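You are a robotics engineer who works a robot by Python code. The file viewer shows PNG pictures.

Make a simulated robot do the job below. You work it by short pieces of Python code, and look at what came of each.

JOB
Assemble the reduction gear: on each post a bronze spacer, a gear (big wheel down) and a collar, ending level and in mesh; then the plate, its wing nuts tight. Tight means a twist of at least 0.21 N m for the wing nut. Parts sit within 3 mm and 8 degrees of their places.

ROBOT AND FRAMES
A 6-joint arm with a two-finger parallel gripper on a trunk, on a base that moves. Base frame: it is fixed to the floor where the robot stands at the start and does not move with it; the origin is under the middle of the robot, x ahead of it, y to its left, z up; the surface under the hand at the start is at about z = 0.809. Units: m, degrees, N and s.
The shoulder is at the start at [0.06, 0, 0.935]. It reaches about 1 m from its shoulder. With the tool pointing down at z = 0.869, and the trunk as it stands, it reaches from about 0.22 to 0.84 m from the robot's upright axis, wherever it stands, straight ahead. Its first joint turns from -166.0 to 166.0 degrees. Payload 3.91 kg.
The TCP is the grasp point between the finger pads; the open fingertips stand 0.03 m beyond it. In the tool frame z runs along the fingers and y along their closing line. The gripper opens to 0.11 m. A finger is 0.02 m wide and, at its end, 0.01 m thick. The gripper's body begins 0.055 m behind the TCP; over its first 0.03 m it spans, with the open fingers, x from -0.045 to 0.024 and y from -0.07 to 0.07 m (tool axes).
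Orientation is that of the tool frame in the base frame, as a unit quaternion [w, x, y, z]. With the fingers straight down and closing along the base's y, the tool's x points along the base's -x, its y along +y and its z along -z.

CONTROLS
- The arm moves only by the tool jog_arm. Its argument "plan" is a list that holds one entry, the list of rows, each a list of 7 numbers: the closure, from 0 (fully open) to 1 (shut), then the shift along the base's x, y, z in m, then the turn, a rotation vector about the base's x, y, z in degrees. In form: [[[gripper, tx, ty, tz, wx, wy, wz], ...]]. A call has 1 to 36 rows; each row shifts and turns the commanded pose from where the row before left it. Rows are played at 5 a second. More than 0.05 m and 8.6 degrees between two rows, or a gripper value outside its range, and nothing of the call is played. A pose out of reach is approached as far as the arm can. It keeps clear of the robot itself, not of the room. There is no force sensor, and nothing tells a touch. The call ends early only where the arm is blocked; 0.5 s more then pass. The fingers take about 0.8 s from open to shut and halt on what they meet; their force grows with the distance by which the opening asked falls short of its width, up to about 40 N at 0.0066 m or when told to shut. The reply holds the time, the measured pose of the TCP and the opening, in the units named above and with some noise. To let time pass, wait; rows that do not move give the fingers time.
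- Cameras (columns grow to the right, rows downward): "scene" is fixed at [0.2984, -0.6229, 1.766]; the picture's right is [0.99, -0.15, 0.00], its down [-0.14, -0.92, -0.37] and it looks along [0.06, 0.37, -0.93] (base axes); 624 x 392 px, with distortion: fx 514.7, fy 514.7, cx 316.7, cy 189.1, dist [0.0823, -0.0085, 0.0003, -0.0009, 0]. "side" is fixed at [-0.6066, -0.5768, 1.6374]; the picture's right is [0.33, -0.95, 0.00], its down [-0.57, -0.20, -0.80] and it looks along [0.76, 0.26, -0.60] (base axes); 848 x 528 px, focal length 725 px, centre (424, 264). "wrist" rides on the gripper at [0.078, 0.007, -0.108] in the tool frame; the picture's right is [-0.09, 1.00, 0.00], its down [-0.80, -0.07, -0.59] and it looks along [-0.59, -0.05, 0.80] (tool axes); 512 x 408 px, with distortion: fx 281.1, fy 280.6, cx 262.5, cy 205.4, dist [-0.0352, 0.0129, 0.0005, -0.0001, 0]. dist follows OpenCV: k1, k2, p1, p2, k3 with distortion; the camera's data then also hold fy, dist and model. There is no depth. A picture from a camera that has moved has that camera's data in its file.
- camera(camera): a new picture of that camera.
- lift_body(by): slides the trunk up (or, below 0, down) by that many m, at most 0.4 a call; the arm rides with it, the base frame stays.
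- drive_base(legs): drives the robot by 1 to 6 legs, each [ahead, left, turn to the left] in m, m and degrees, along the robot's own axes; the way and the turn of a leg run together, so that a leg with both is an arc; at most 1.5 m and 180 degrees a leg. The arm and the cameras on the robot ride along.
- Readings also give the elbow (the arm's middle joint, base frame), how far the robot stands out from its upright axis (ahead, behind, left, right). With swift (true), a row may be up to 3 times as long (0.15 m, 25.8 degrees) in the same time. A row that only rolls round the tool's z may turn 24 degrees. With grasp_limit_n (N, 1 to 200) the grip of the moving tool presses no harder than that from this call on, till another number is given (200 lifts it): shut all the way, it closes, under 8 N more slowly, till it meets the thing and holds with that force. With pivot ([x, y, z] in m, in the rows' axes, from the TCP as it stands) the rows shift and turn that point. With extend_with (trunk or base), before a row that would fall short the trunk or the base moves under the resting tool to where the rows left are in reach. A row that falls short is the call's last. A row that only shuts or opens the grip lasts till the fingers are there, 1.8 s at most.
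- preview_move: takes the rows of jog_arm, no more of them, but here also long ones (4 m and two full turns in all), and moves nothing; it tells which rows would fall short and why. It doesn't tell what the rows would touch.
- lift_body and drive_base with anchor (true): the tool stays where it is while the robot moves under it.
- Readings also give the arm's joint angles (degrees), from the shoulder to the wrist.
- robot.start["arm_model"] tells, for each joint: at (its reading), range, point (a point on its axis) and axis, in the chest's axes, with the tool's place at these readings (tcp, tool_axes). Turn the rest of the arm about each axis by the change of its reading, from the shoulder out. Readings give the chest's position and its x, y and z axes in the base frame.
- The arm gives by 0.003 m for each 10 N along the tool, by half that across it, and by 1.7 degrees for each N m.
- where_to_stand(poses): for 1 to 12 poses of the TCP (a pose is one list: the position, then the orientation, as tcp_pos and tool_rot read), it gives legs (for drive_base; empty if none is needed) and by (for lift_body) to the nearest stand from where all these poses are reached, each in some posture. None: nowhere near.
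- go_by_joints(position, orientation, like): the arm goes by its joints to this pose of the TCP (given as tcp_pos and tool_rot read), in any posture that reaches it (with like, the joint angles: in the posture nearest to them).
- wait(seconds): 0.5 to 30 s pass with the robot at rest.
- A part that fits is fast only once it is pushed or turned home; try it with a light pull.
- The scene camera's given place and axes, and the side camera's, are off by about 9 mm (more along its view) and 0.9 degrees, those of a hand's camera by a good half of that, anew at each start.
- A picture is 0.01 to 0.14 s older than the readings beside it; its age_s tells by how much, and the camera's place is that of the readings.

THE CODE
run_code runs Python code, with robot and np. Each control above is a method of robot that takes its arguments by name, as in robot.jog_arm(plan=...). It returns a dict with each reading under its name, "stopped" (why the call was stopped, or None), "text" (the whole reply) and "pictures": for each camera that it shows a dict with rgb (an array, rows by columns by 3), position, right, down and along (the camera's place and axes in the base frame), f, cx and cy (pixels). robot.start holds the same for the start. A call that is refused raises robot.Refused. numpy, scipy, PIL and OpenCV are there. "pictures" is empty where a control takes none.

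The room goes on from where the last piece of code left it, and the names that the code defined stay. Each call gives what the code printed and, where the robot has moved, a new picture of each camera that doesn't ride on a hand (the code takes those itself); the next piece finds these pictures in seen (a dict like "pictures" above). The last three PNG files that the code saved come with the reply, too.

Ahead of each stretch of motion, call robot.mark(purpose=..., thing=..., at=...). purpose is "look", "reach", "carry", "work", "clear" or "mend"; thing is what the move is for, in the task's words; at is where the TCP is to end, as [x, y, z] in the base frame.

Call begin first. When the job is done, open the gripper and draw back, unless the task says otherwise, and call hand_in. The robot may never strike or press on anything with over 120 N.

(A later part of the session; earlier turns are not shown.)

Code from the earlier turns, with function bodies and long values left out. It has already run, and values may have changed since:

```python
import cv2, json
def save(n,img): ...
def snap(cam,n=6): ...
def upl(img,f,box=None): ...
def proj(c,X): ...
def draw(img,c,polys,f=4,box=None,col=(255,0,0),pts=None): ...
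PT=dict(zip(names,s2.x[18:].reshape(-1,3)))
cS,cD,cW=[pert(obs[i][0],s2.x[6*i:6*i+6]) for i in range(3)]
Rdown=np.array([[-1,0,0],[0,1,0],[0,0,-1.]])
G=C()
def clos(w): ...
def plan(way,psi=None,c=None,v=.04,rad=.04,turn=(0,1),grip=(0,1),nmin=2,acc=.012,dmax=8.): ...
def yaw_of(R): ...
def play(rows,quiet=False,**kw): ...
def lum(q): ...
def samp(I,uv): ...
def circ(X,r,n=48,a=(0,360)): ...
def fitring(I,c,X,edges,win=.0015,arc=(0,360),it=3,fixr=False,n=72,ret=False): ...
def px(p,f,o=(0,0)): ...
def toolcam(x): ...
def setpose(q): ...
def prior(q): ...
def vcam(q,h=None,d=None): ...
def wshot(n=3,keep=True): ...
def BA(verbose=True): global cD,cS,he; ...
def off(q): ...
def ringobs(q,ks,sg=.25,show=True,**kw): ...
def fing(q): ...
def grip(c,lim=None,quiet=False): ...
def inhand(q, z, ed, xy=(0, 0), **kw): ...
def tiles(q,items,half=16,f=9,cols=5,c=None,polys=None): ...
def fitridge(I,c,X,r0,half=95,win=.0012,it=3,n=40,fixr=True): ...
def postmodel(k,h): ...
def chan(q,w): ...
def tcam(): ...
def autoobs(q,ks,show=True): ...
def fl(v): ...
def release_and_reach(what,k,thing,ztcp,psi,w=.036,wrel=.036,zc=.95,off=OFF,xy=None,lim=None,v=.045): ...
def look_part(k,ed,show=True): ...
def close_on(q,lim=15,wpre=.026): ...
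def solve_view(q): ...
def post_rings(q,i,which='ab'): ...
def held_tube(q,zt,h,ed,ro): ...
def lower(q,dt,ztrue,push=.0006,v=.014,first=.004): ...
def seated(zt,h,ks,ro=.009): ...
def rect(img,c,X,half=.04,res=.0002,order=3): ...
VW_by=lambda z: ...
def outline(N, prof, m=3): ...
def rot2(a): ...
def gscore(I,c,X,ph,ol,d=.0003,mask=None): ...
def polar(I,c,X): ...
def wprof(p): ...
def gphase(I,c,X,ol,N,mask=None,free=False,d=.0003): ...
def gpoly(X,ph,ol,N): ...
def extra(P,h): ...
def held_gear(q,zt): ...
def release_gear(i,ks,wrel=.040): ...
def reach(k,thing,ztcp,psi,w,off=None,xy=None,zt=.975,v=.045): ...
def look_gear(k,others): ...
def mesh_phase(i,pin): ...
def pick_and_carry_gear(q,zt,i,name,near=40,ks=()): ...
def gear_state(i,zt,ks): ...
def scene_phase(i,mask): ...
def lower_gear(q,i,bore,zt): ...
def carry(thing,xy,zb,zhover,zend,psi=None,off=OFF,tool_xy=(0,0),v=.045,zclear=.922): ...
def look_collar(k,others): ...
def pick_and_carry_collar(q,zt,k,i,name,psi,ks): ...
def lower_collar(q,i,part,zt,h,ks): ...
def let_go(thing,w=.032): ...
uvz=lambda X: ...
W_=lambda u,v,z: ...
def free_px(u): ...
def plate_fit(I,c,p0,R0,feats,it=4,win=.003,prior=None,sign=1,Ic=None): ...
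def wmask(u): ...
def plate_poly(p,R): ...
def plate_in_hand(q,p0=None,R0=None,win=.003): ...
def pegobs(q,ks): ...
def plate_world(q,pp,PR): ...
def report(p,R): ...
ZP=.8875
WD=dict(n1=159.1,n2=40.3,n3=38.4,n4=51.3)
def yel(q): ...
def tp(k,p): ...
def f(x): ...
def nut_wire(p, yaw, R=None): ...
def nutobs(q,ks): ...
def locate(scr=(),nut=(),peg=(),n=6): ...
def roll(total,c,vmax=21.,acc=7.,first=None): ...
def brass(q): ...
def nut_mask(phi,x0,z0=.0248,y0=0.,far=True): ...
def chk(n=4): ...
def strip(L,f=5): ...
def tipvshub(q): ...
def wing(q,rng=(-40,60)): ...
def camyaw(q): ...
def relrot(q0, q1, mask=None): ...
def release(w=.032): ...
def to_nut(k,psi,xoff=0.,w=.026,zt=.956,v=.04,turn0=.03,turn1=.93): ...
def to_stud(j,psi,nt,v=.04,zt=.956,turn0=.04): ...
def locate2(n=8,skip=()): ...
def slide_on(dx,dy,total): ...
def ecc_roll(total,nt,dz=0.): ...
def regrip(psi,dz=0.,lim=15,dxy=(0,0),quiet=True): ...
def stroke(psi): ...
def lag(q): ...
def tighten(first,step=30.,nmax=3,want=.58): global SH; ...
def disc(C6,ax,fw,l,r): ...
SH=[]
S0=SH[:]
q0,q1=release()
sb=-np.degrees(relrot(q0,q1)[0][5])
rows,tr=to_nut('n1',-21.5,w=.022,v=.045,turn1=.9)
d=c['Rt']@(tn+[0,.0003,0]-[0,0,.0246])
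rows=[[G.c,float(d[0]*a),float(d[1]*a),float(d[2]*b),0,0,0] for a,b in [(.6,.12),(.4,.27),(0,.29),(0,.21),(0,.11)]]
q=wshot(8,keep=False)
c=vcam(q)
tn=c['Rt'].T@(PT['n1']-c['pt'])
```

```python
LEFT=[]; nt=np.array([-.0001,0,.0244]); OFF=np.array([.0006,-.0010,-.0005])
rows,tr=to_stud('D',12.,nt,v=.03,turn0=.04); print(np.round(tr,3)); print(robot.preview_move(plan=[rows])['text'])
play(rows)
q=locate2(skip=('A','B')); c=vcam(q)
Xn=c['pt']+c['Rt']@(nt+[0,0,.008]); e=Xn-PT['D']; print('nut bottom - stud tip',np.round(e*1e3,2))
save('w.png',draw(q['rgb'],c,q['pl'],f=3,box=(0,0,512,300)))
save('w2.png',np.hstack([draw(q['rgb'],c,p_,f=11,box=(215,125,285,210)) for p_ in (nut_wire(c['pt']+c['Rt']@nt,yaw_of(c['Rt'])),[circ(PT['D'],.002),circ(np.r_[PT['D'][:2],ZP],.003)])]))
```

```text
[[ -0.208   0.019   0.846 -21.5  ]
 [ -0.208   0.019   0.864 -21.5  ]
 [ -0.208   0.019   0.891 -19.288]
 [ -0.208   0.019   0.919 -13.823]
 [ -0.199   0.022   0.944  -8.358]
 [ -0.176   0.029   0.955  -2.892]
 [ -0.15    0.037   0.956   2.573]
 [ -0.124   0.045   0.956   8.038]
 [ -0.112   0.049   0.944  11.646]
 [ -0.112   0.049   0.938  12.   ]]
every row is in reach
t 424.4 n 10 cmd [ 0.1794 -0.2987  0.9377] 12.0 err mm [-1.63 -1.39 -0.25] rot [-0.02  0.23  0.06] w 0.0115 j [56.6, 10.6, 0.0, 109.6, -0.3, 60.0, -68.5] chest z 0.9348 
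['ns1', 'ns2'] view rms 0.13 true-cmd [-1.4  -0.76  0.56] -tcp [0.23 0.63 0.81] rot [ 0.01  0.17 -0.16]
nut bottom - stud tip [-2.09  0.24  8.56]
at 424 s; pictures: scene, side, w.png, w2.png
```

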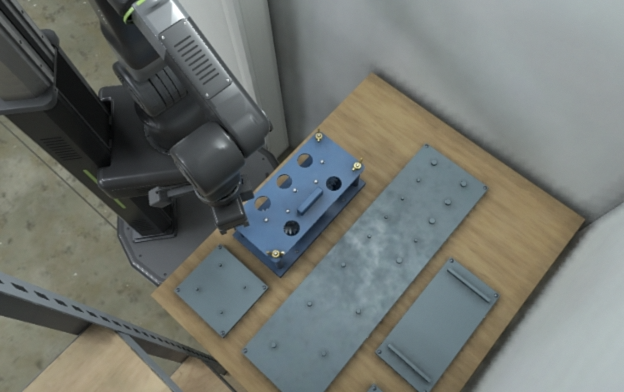

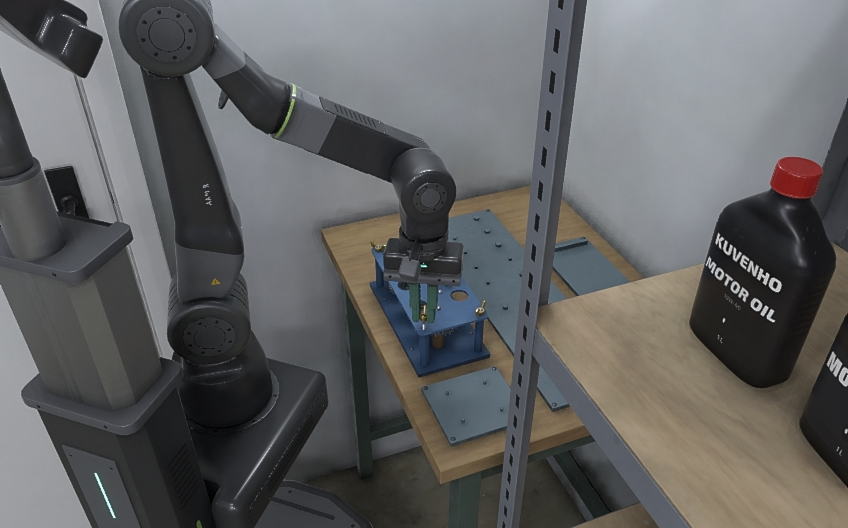

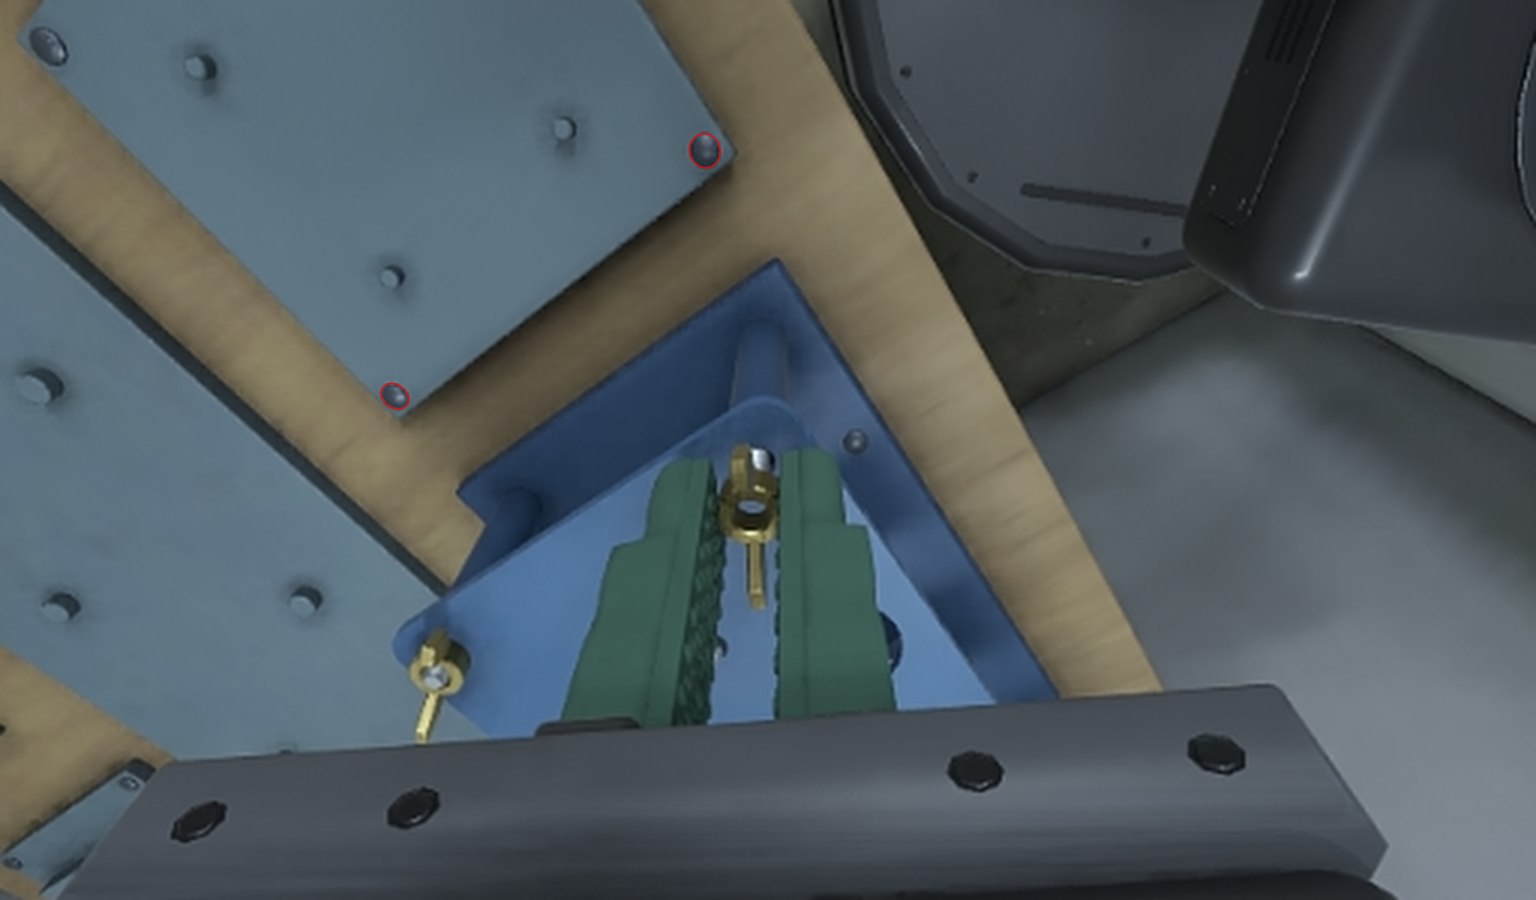

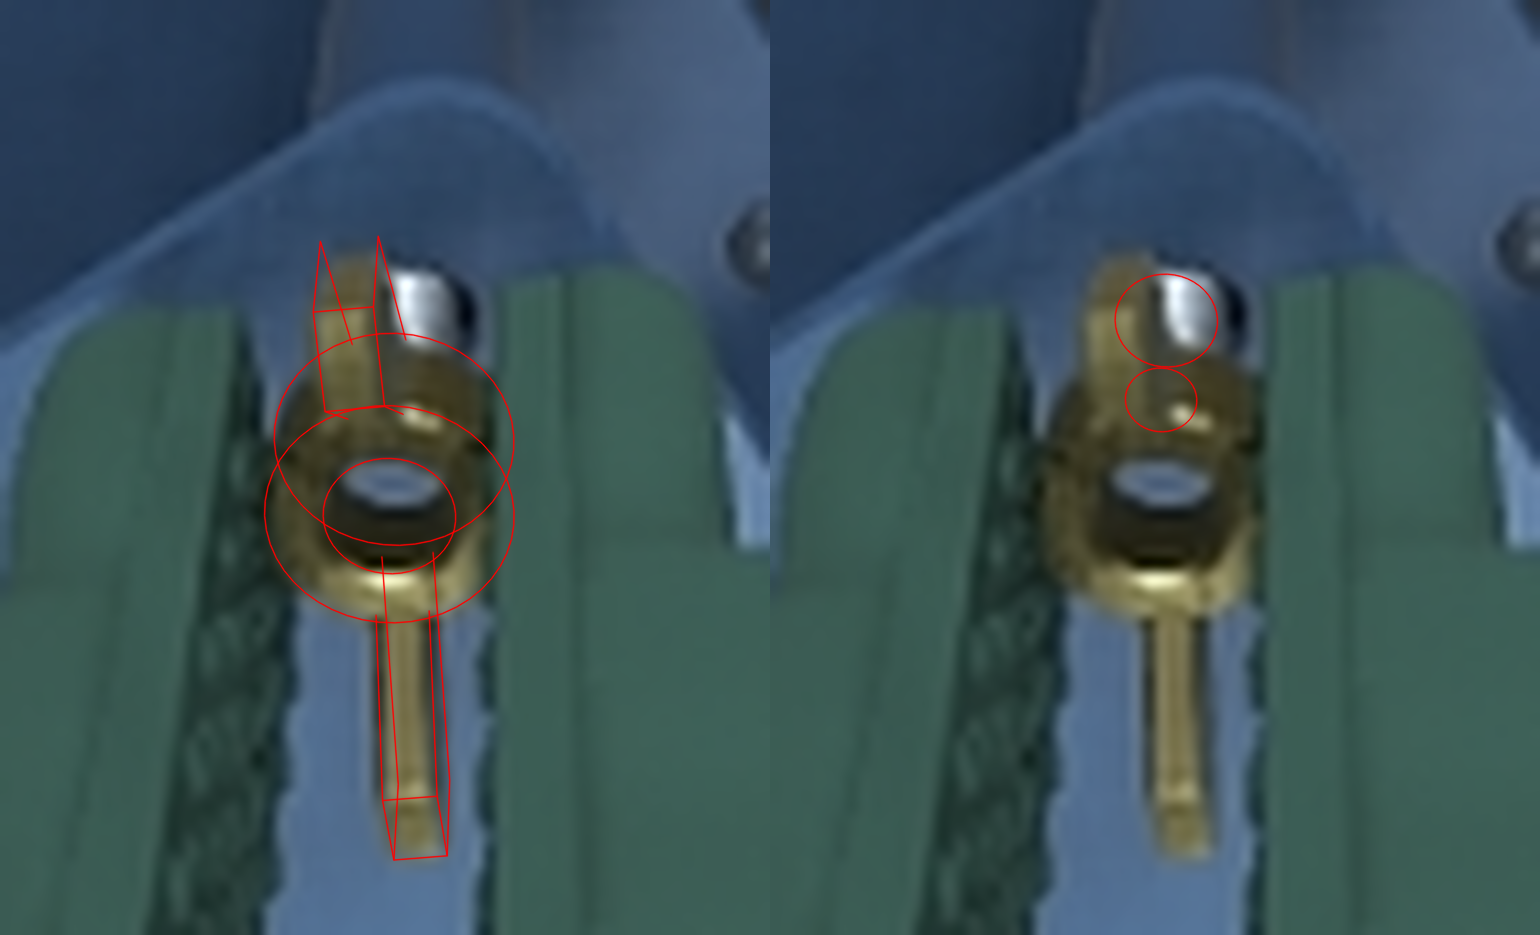

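```python
autoobs(q,['bsD']); X,rs,rms=fitring(q['I'],c,PT['C'],[(.002,-1)],win=.001); print(np.round((X-PT['C'])*1e3,2),rs); q['o']['C']=(proj(c,X),.35); pegobs(q,['k1'])
solve_view(q); c=vcam(q)
Xn=c['pt']+c['Rt']@(nt+[0,0,.008]); e=Xn-PT['D']; print('nut bottom - stud tip',np.round(e*1e3,2))
u0=proj(c,np.r_[PT['D'][:2],ZP]); print((u0-[215,125]+.5)*11+[770,0])
assert abs(e[0]+.002)<.0008 and abs(e[1])<.0008
q_prev=q
slide_on(float(-e[0]*.85),float(-e[1]+.0002),float(e[2]+.0061+.0014))
q=wshot(8,keep=False); c=vcam(q); autoobs(q,['ns1','ns2'],False); solve_view(q); c=vcam(q)
Xn=c['pt']+c['Rt']@(nt+[0,0,.008]); print('nut bottom - stud tip',np.round((Xn-PT['D'])*1e3,2))
save('w2.png',np.hstack([upl(z_['rgb'],11,(215,135,285,220)) for z_ in (q_prev,q)]))
```

```text
bsD [4.07] 0.058 [0.36 0.5  0.  ]
[0.49 0.05 0.  ] [0.002]
view rms 0.21 true-cmd [-1.37 -1.01  0.06] -tcp [0.26 0.38 0.31] rot [ 0.    0.16 -0.14]
nut bottom - stud tip [-2.06 -0.01  8.06]
[1170.4852  324.751 ]
t 426.0 n 7 cmd [ 0.1812 -0.2985  0.9222] 12.0 err mm [-1.68 -1.    0.91] rot [-0.02  0.23 -0.07] w 0.0115 j [56.3, 12.2, 0.0, 110.7, -0.3, 57.3, -68.1] chest z 0.9355 
view rms 0.15 true-cmd [-1.24 -0.59  1.4 ] -tcp [0.44 0.41 0.49] rot [ 0.01  0.18 -0.24]
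nut bottom - stud tip [-0.19  0.63 -6.16]
at 426 s; pictures: scene, side, w2.png
```

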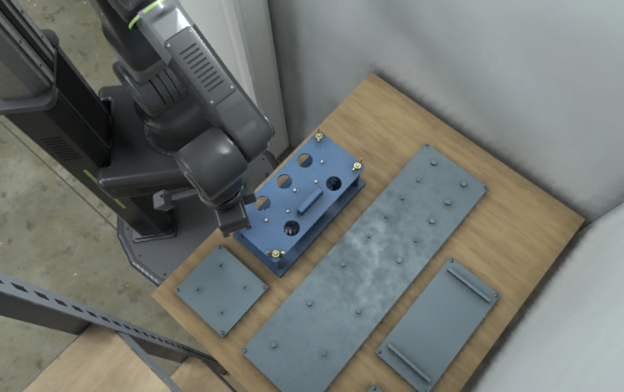

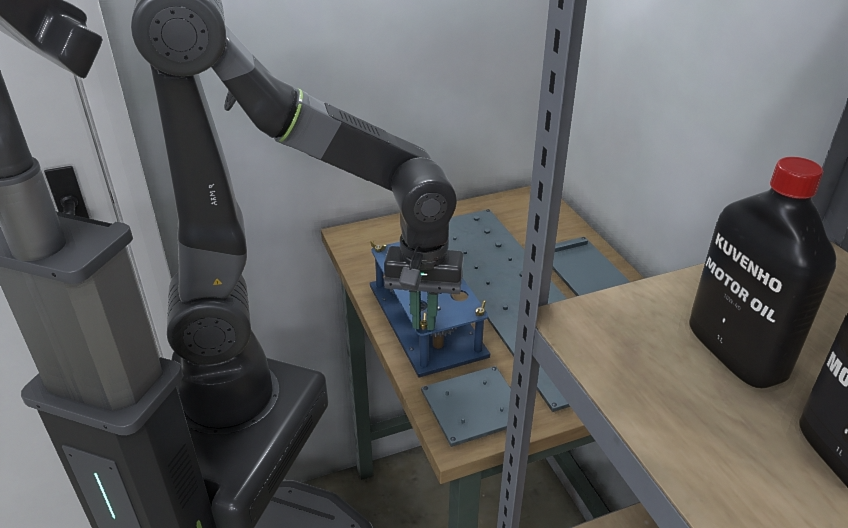

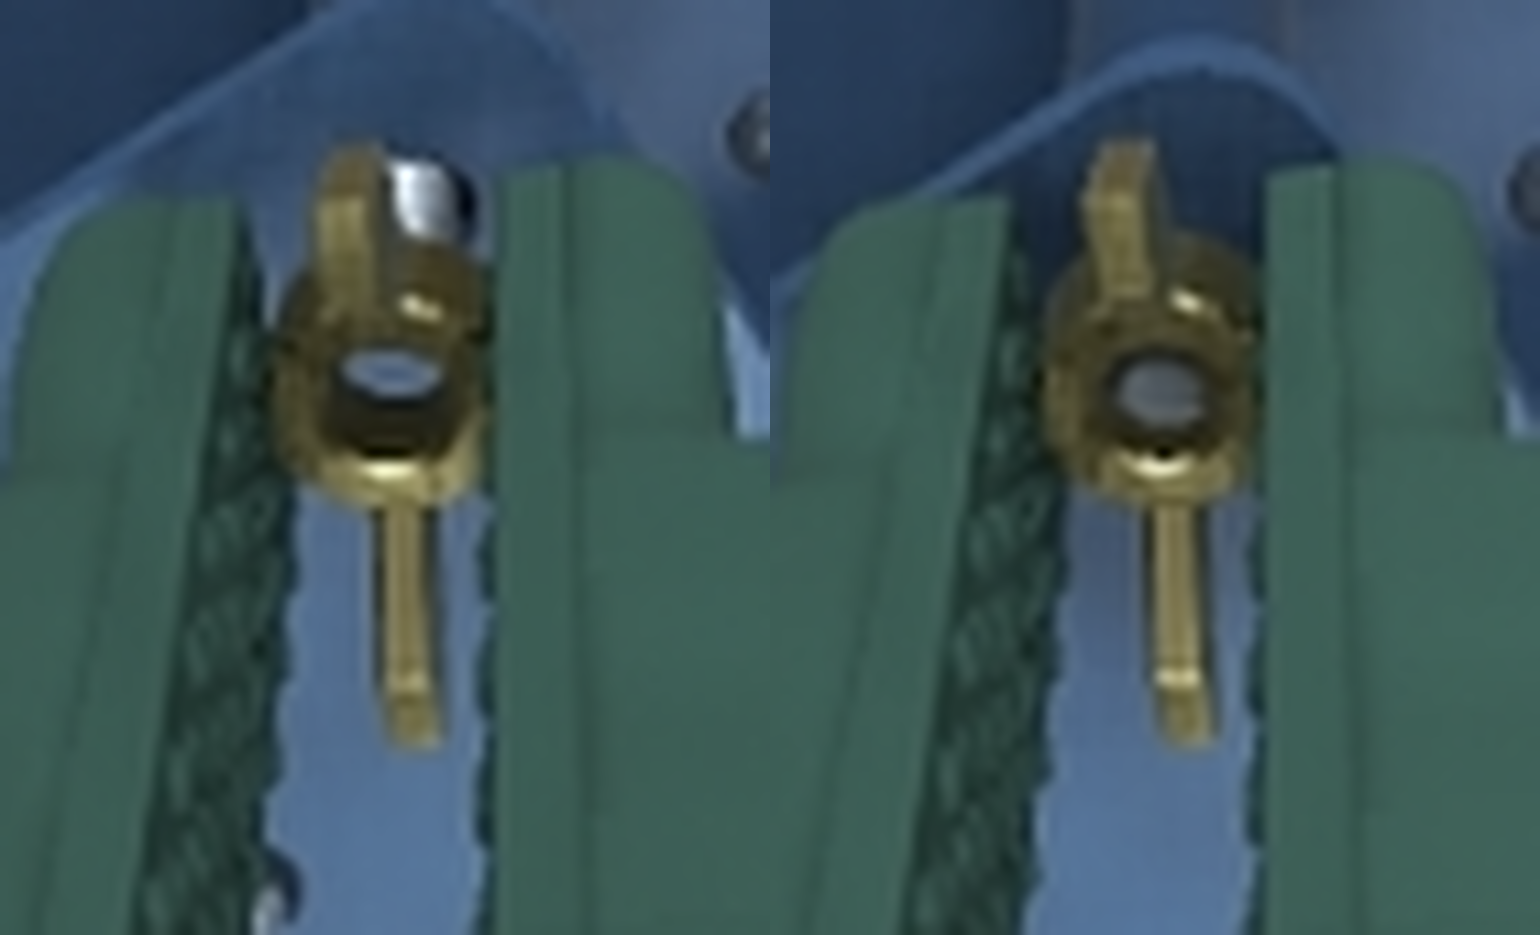

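```python
robot.mark(purpose='work',thing='wing nut',at=fl([*PT['D'][:2],.921]))
r=roll(-238.,1.,vmax=23.,acc=7.7); pv=robot.preview_move(plan=[r+roll(340.,1.,vmax=23.5,acc=8.)])['text']; print(pv); assert 'every row' in pv
SH=[]
stroke(-226.); q=chk()
regrip(114.,-.0008,quiet=False); q=chk(); assert G.last['width']<.0135
for i in range(2):
    stroke(-226.); q=chk(); assert G.last['width']<.0135 and G.rerr[2]<.8
    regrip(114.,-.0004); q=chk(); assert G.last['width']<.0135
save('w.png',strip(SH,5))
```

```text
every row is in reach
   psi -226.0 wing 3.0 x0 -1.9 w 0.0115 yaw err -0.16 / -0.40  z 0.9233
t 435.6 n 19 cmd [ 0.1812 -0.2985  0.9214] 114.0 err mm [-0.78 -0.7  -0.09] rot [ 0.03  0.25 -0.01] w 0.0123 j [56.4, 12.4, 0.0, 110.9, -0.3, 56.8, -170.3] chest z 0.9347 
   psi 114.0 wing 22.5 x0 -1.9 w 0.0123 yaw err -0.01 / -0.10  z 0.9211
   psi -226.0 wing 25.0 x0 -1.9 w 0.0123 yaw err -0.16 / -0.21  z 0.9206
   psi 114.0 wing 23.0 x0 -1.9 w 0.0123 yaw err 0.08 / -0.07  z 0.9212
   psi -226.0 wing 23.5 x0 -1.9 w 0.0123 yaw err 0.10 / -0.00  z 0.9201
   psi 114.0 wing 21.5 x0 -1.9 w 0.0123 yaw err 0.34 / 0.20  z 0.9210
at 457 s; pictures: scene, side, w.png
```

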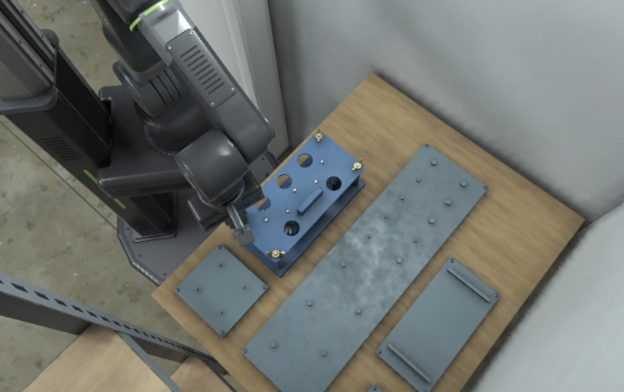

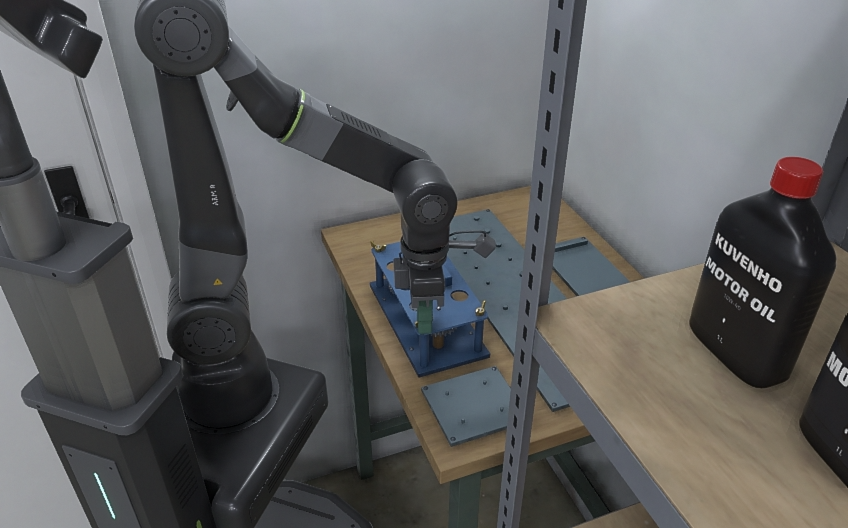

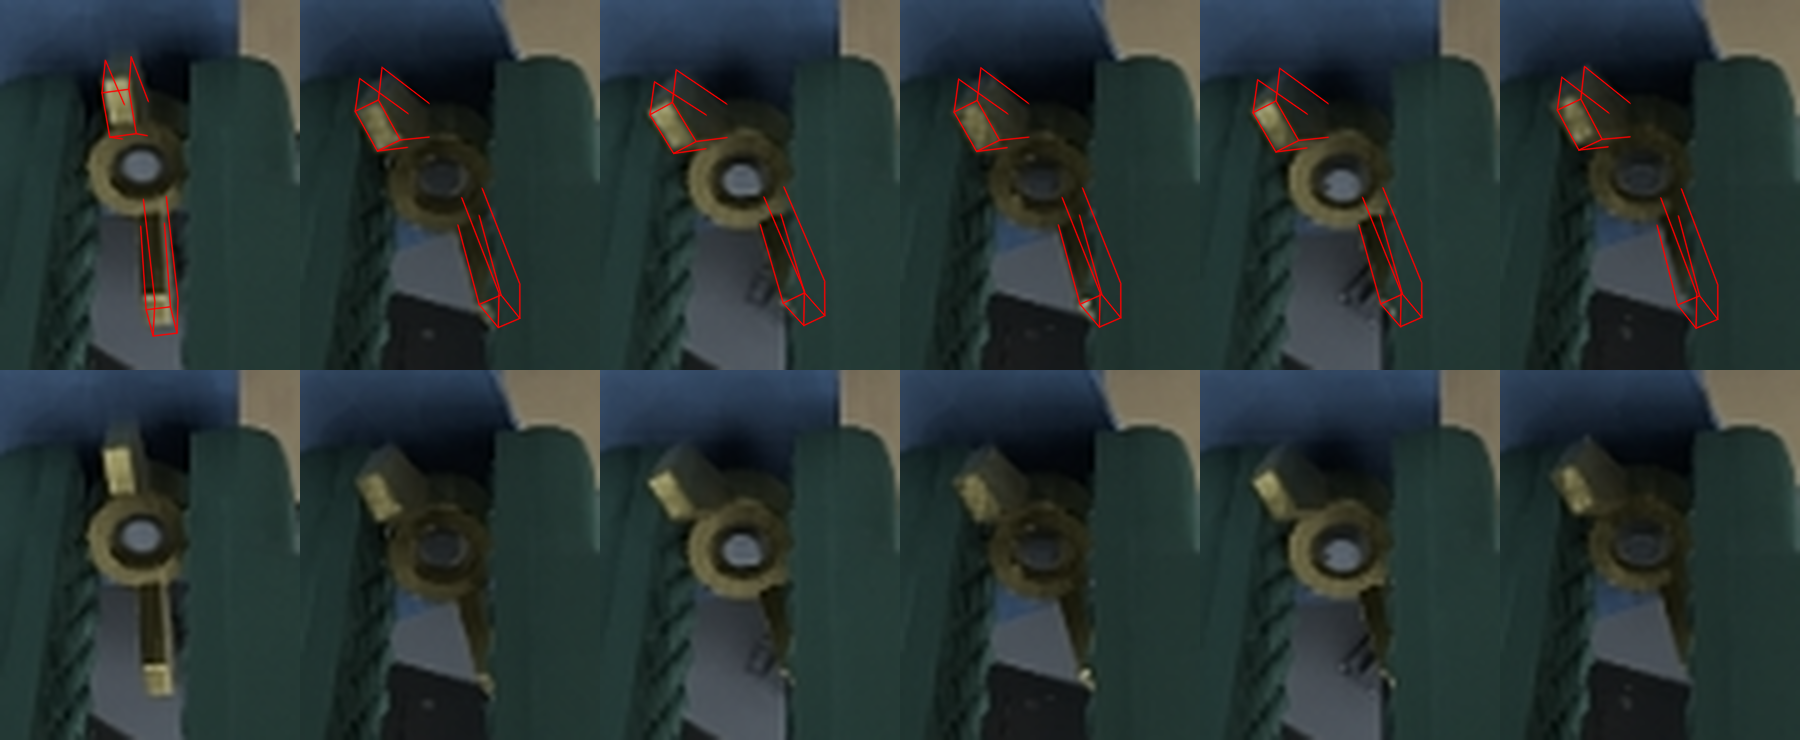

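```python
SH=[]
stroke(-226.); q=chk(); assert G.last['width']<.0135 and G.rerr[2]<.6
regrip(114.,-.0003); q=chk(); assert G.last['width']<.0135
S0=SH[:]
q=tighten(215.,step=25.,nmax=3)
save('w.png',strip(S0+SH,5))
```

```text
psi -226.0 wing 23.5 x0 -1.9 w 0.0123 yaw err -0.16 / -0.34  z 0.9207
   psi 114.0 wing 21.0 x0 -1.9 w 0.0123 yaw err 0.08 / 0.05  z 0.9201
   psi -101.0 wing 25.0 x0 -1.9 w 0.0129 yaw err 0.45 / 0.19  z 0.9196
   psi -126.0 wing 24.5 x0 -1.9 w 0.0129 yaw err 0.36 / 0.14  z 0.9193
   psi -151.0 wing 25.0 x0 -1.7 w 0.0130 yaw err 0.43 / 0.37  z 0.9195
   psi -176.0 wing 26.0 x0 -1.7 w 0.0131 yaw err 0.81 / 0.74  z 0.9200
lags [0.39 0.31 0.47 0.84]
at 474 s; pictures: scene, side, w.png
```

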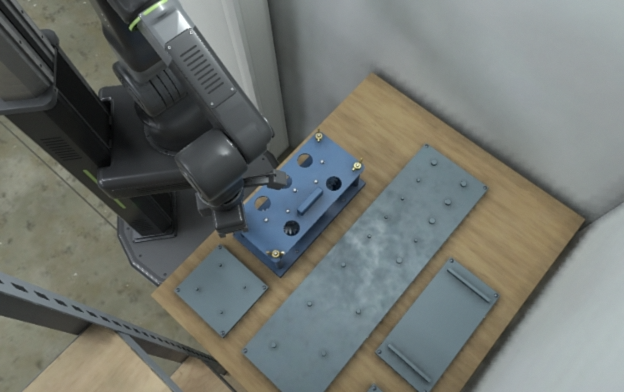

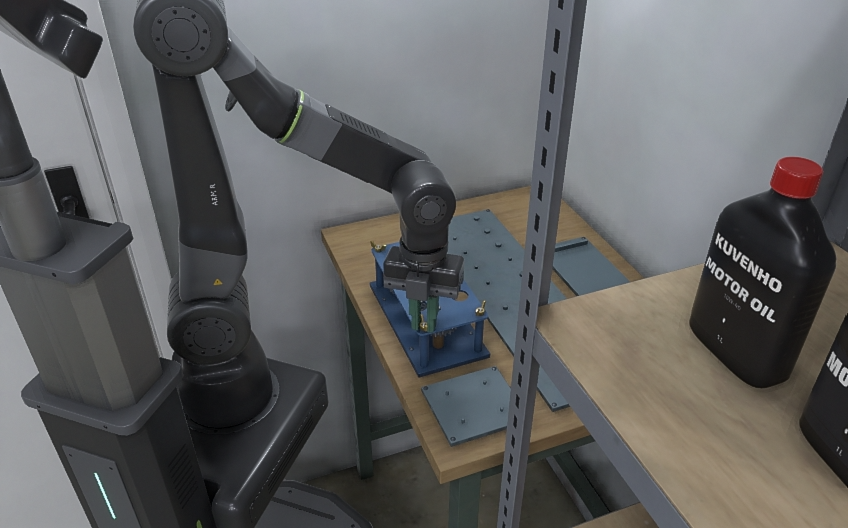

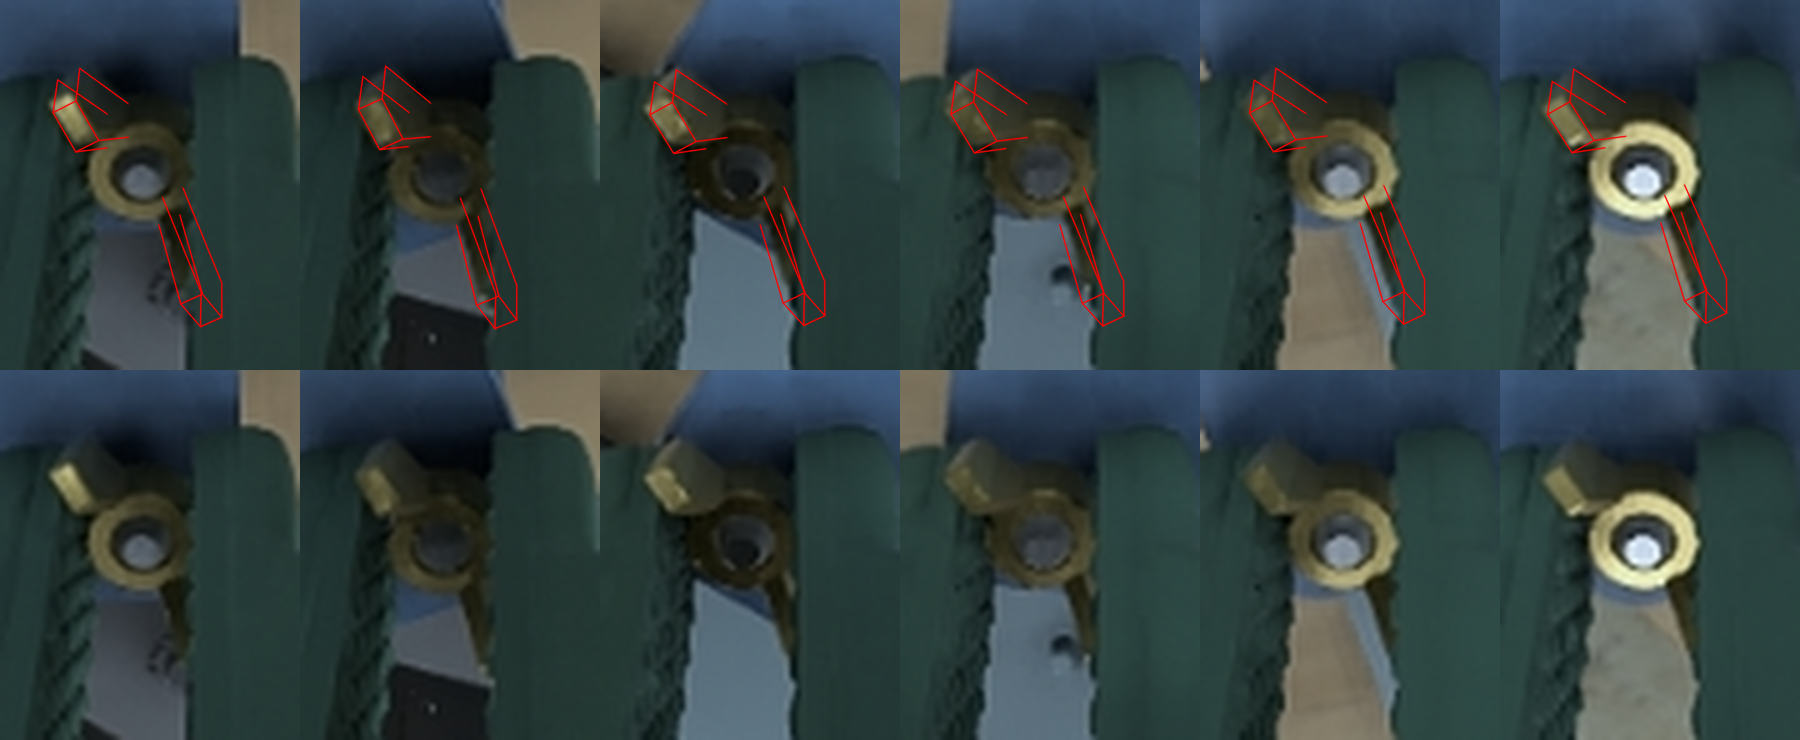

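```python
q0,q1=release(.04)
save('w.png',upl(q1['rgb'],2))
save('w3.png',np.hstack([upl(z_['rgb'],10,(215,135,290,210)) for z_ in (q0,q1)]))
```

```text
spring-back 0.69 deg by picture (82 points, 0.20 px), 0.57 by readings -> 0.41 N m [ 1.11 -1.02  1.25] [0.23 0.1 ] w 0.0406
at 475 s; pictures: scene, side, w.png, w3.png
```

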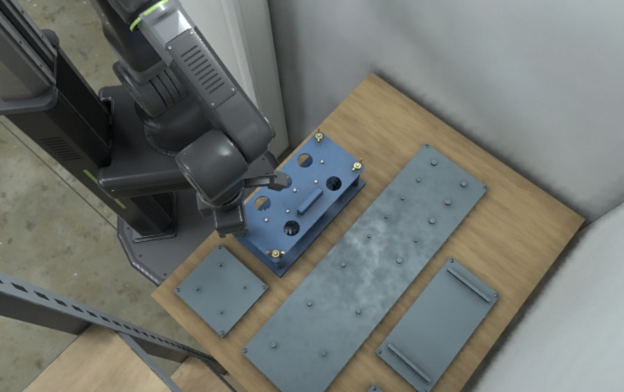

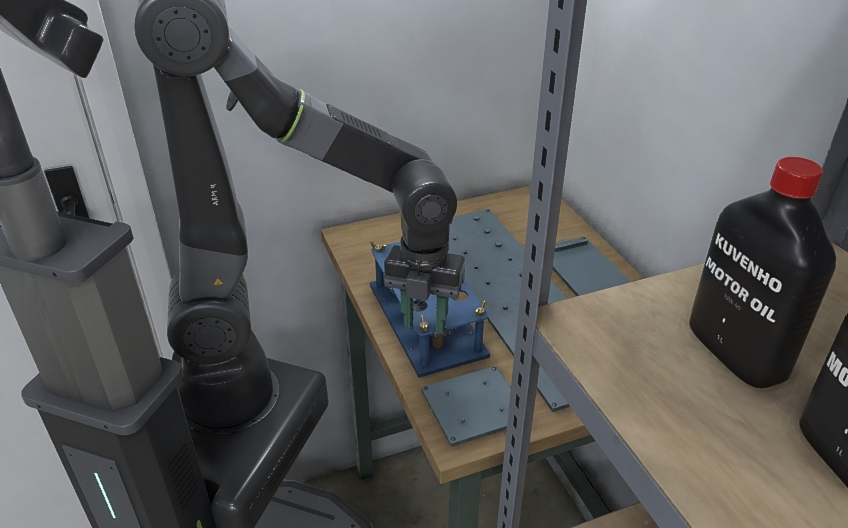

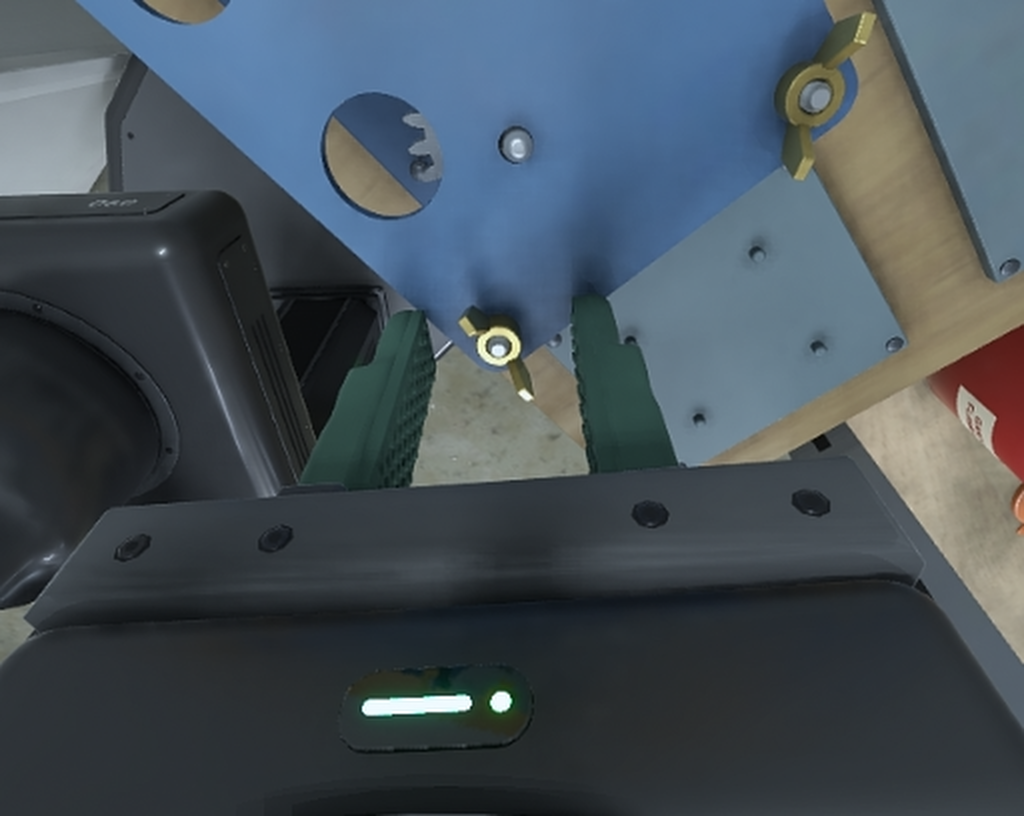

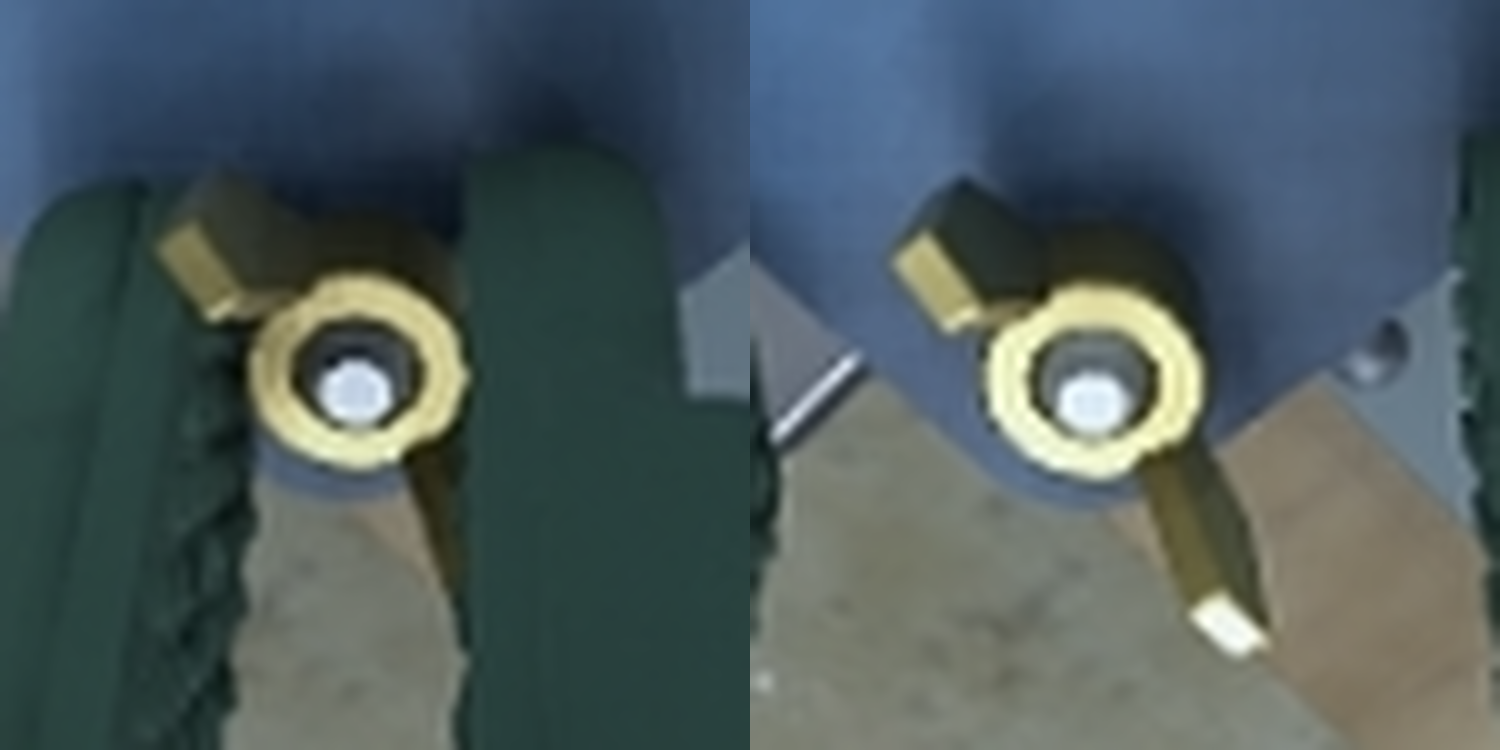

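```python
t=np.array([.215,-.325,1.06])
robot.mark(purpose='clear',thing='wing nut',at=fl(t))
rows=plan([np.r_[G.p[:2],.985],t],c=0.,rad=.03,v=.04,grip=(.25,.95))
print(robot.preview_move(plan=[rows])['text'])
play(rows)
q=wshot(8,keep=False); save('w.png',upl(q['rgb'],3,(0,0,512,260)))
s=snap('scene',10); save('s.png',upl(s['rgb'],6,(200,110,400,300)))
d=snap('side',10); save('d.png',upl(d['rgb'],7,(350,215,520,390)))
```

```text
every row is in reach
t 476.6 n 8 cmd [ 0.215 -0.325  1.06 ] -176.0 err mm [-1.7 -2.4 -0.6] rot [ 0.   -0.11  0.24] w 0.1095 j [54.4, 7.5, 0.0, 91.0, 0.1, 81.4, 121.3] chest z 0.9348
at 477 s; pictures: scene, side, w.png, s.png, d.png
```

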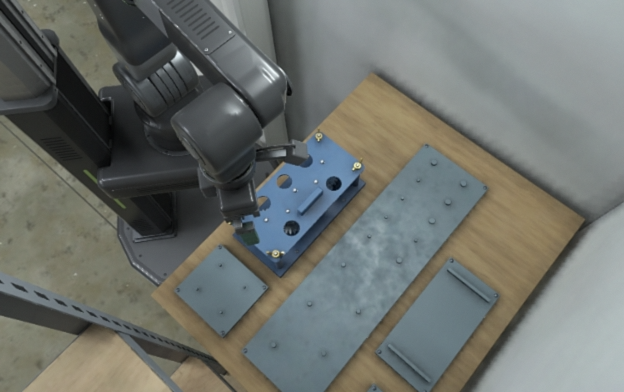

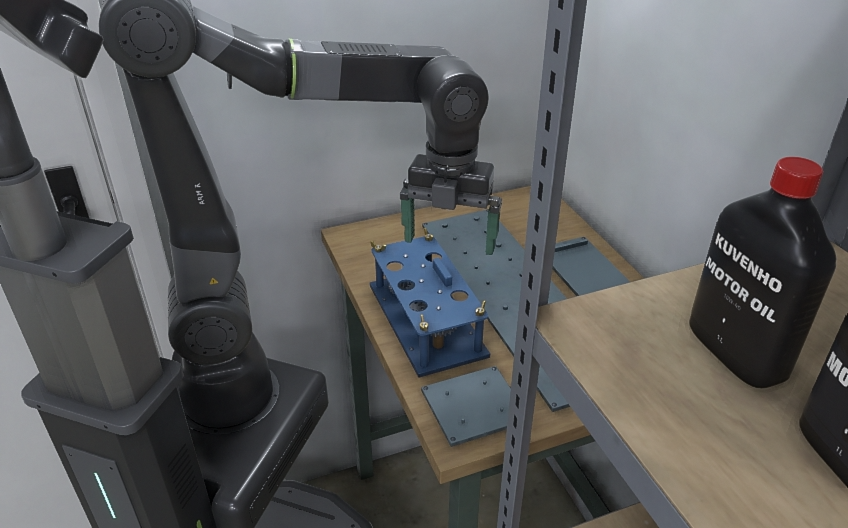

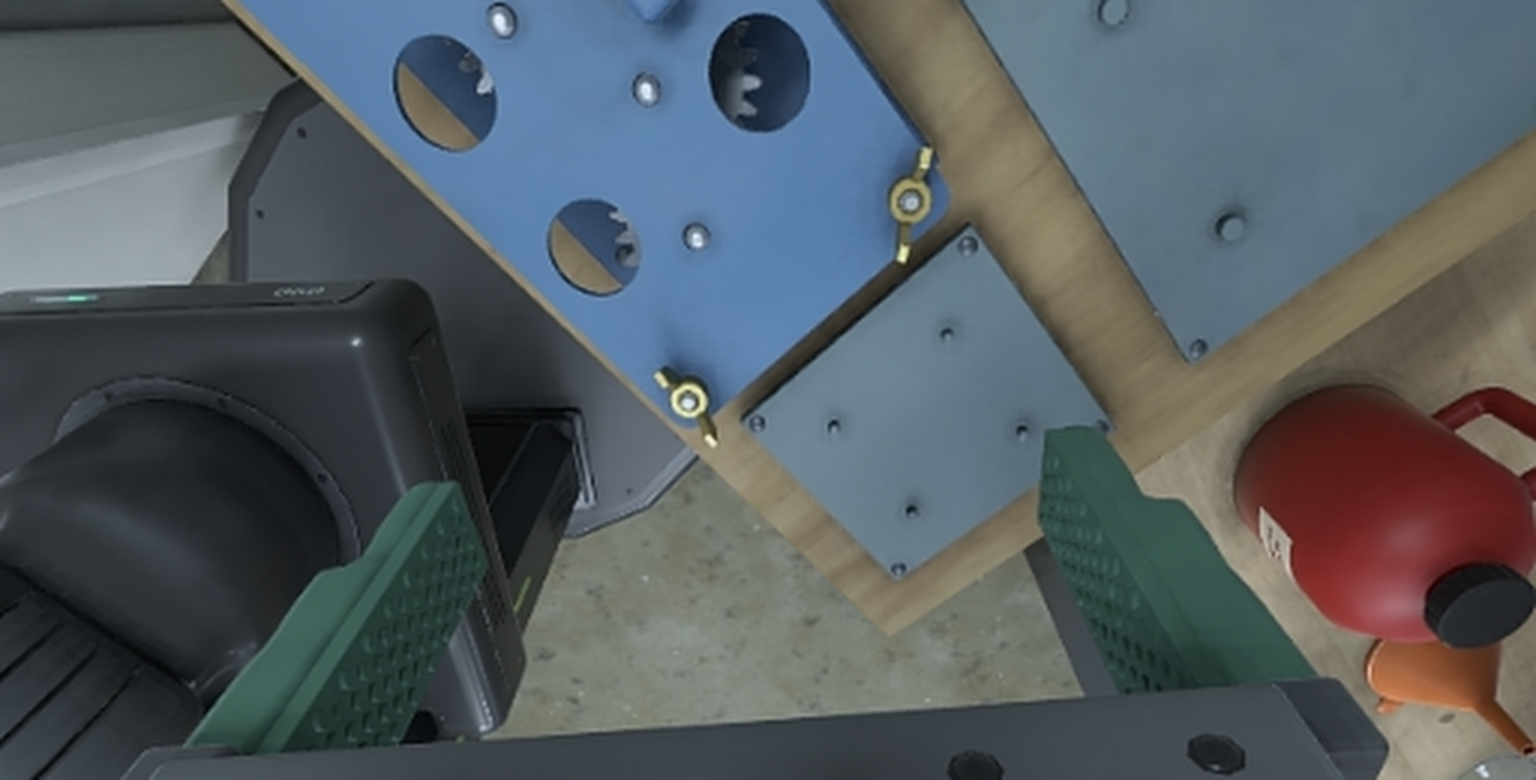

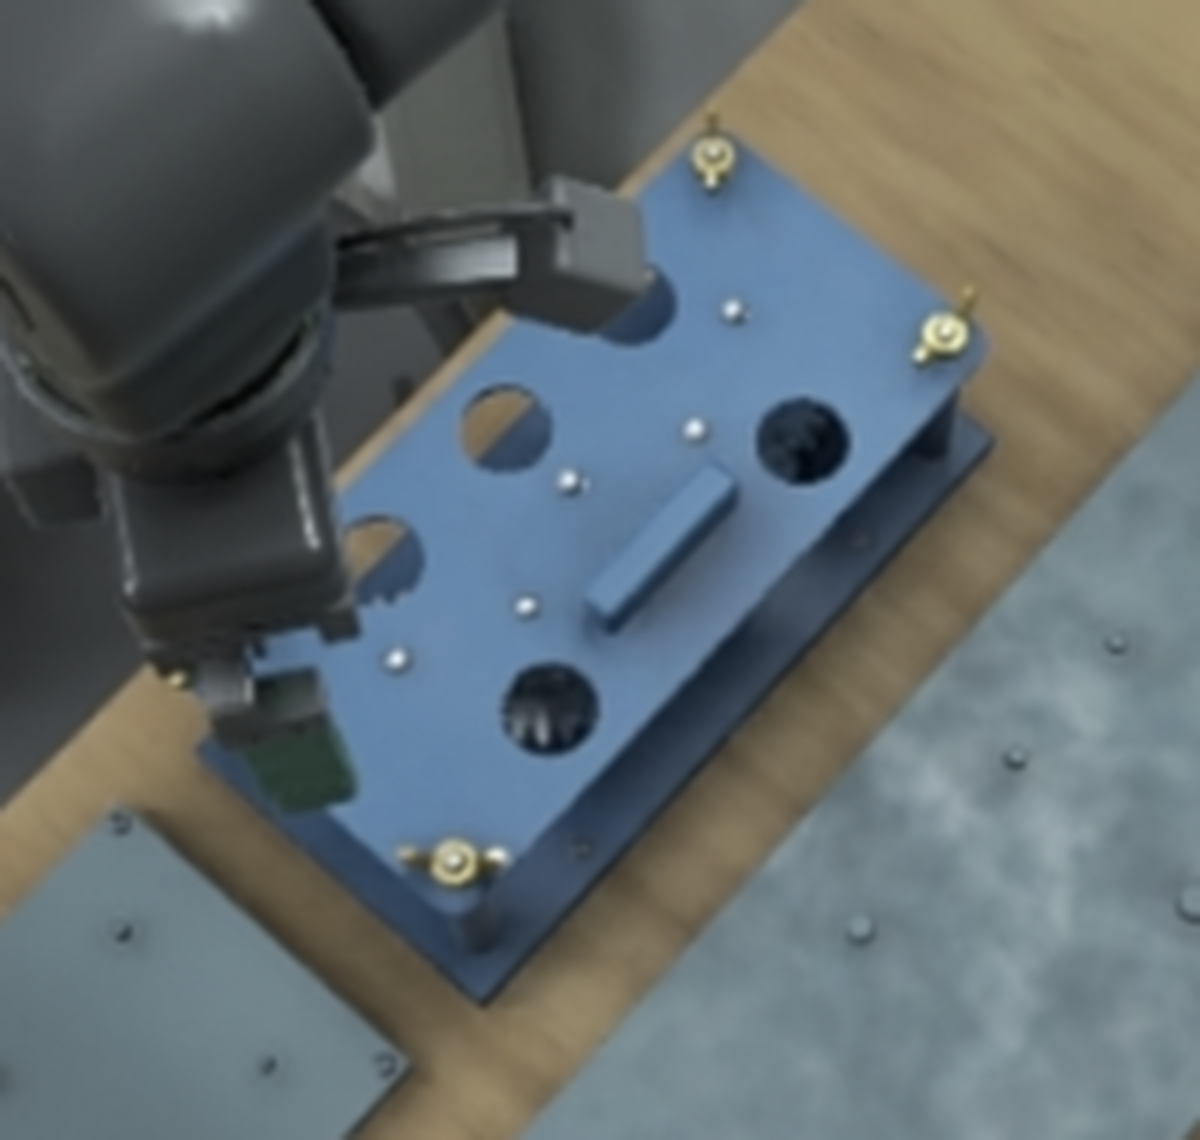

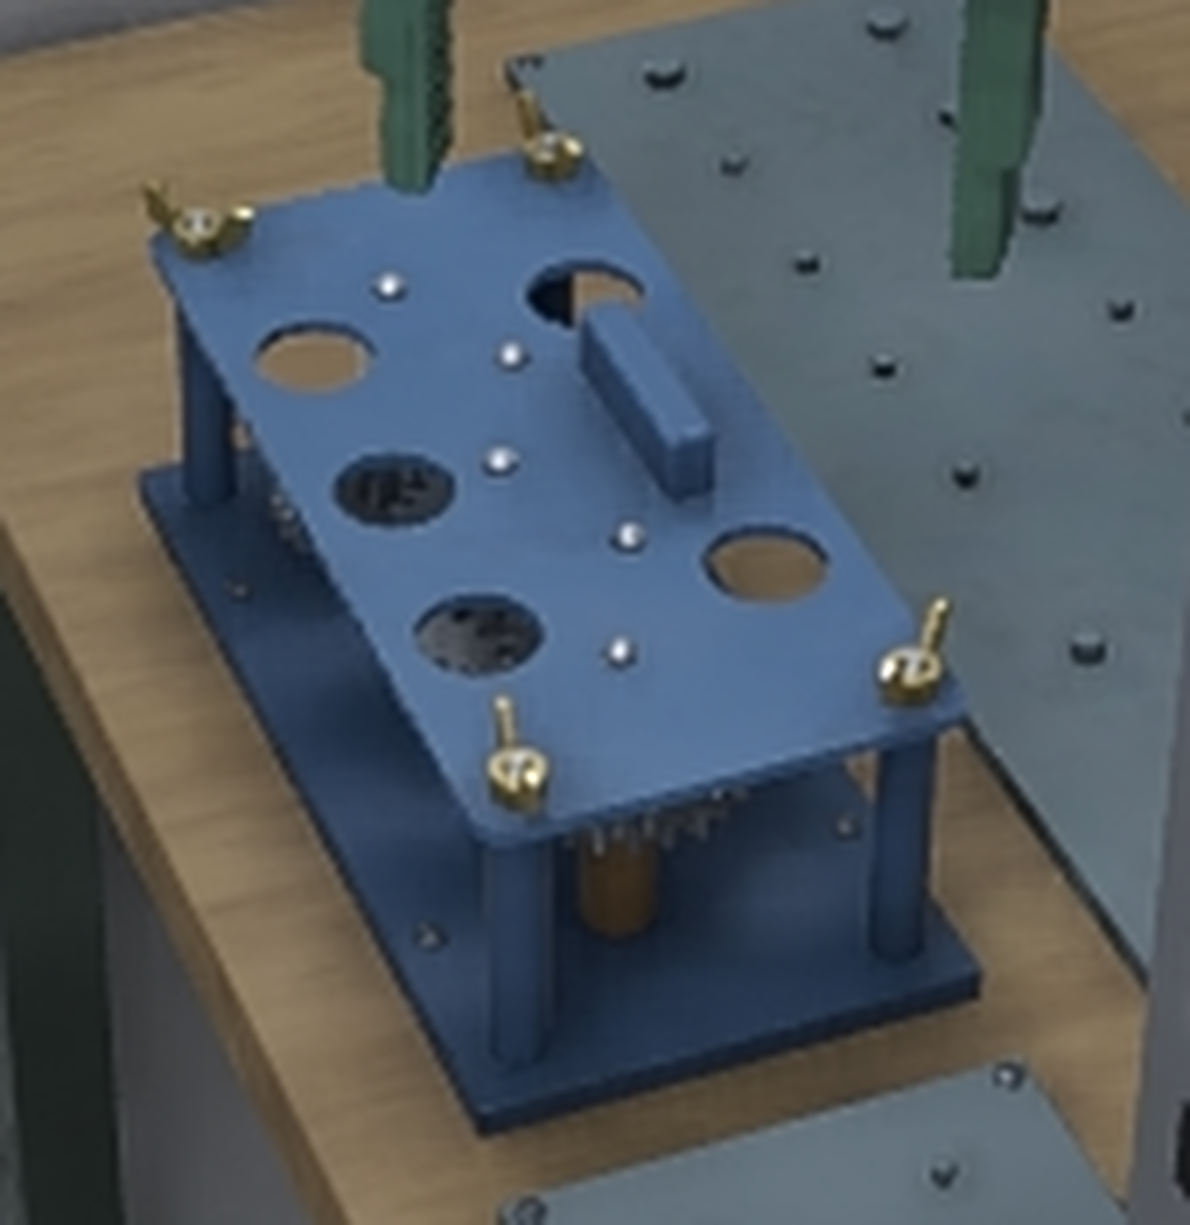

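```python
ang=dict(A=78.,B=41.5,C=166.5,D=30.)
W=[l for k,a in ang.items() for l in nut_wire(np.r_[PT[k][:2],.8952],a)[3:]]
save('d.png',np.hstack([draw(d['rgb'],cD,W,f=6,box=(360,220,505,345)),draw(s['rgb'],cS,W,f=5,box=(215,120,375,270))]))
P0=robot.start['pictures']
save('c.png',np.vstack([np.hstack([P0['side']['rgb'],d['rgb']]),np.hstack([cv2.resize(x,(848,533)) for x in (P0['scene']['rgb'],s['rgb'])])]))
save('w.png',draw(q['rgb'],vcam(q),W,f=5,box=(190,30,340,170)))
```

```text
at 477 s; pictures: d.png, c.png, w.png
```

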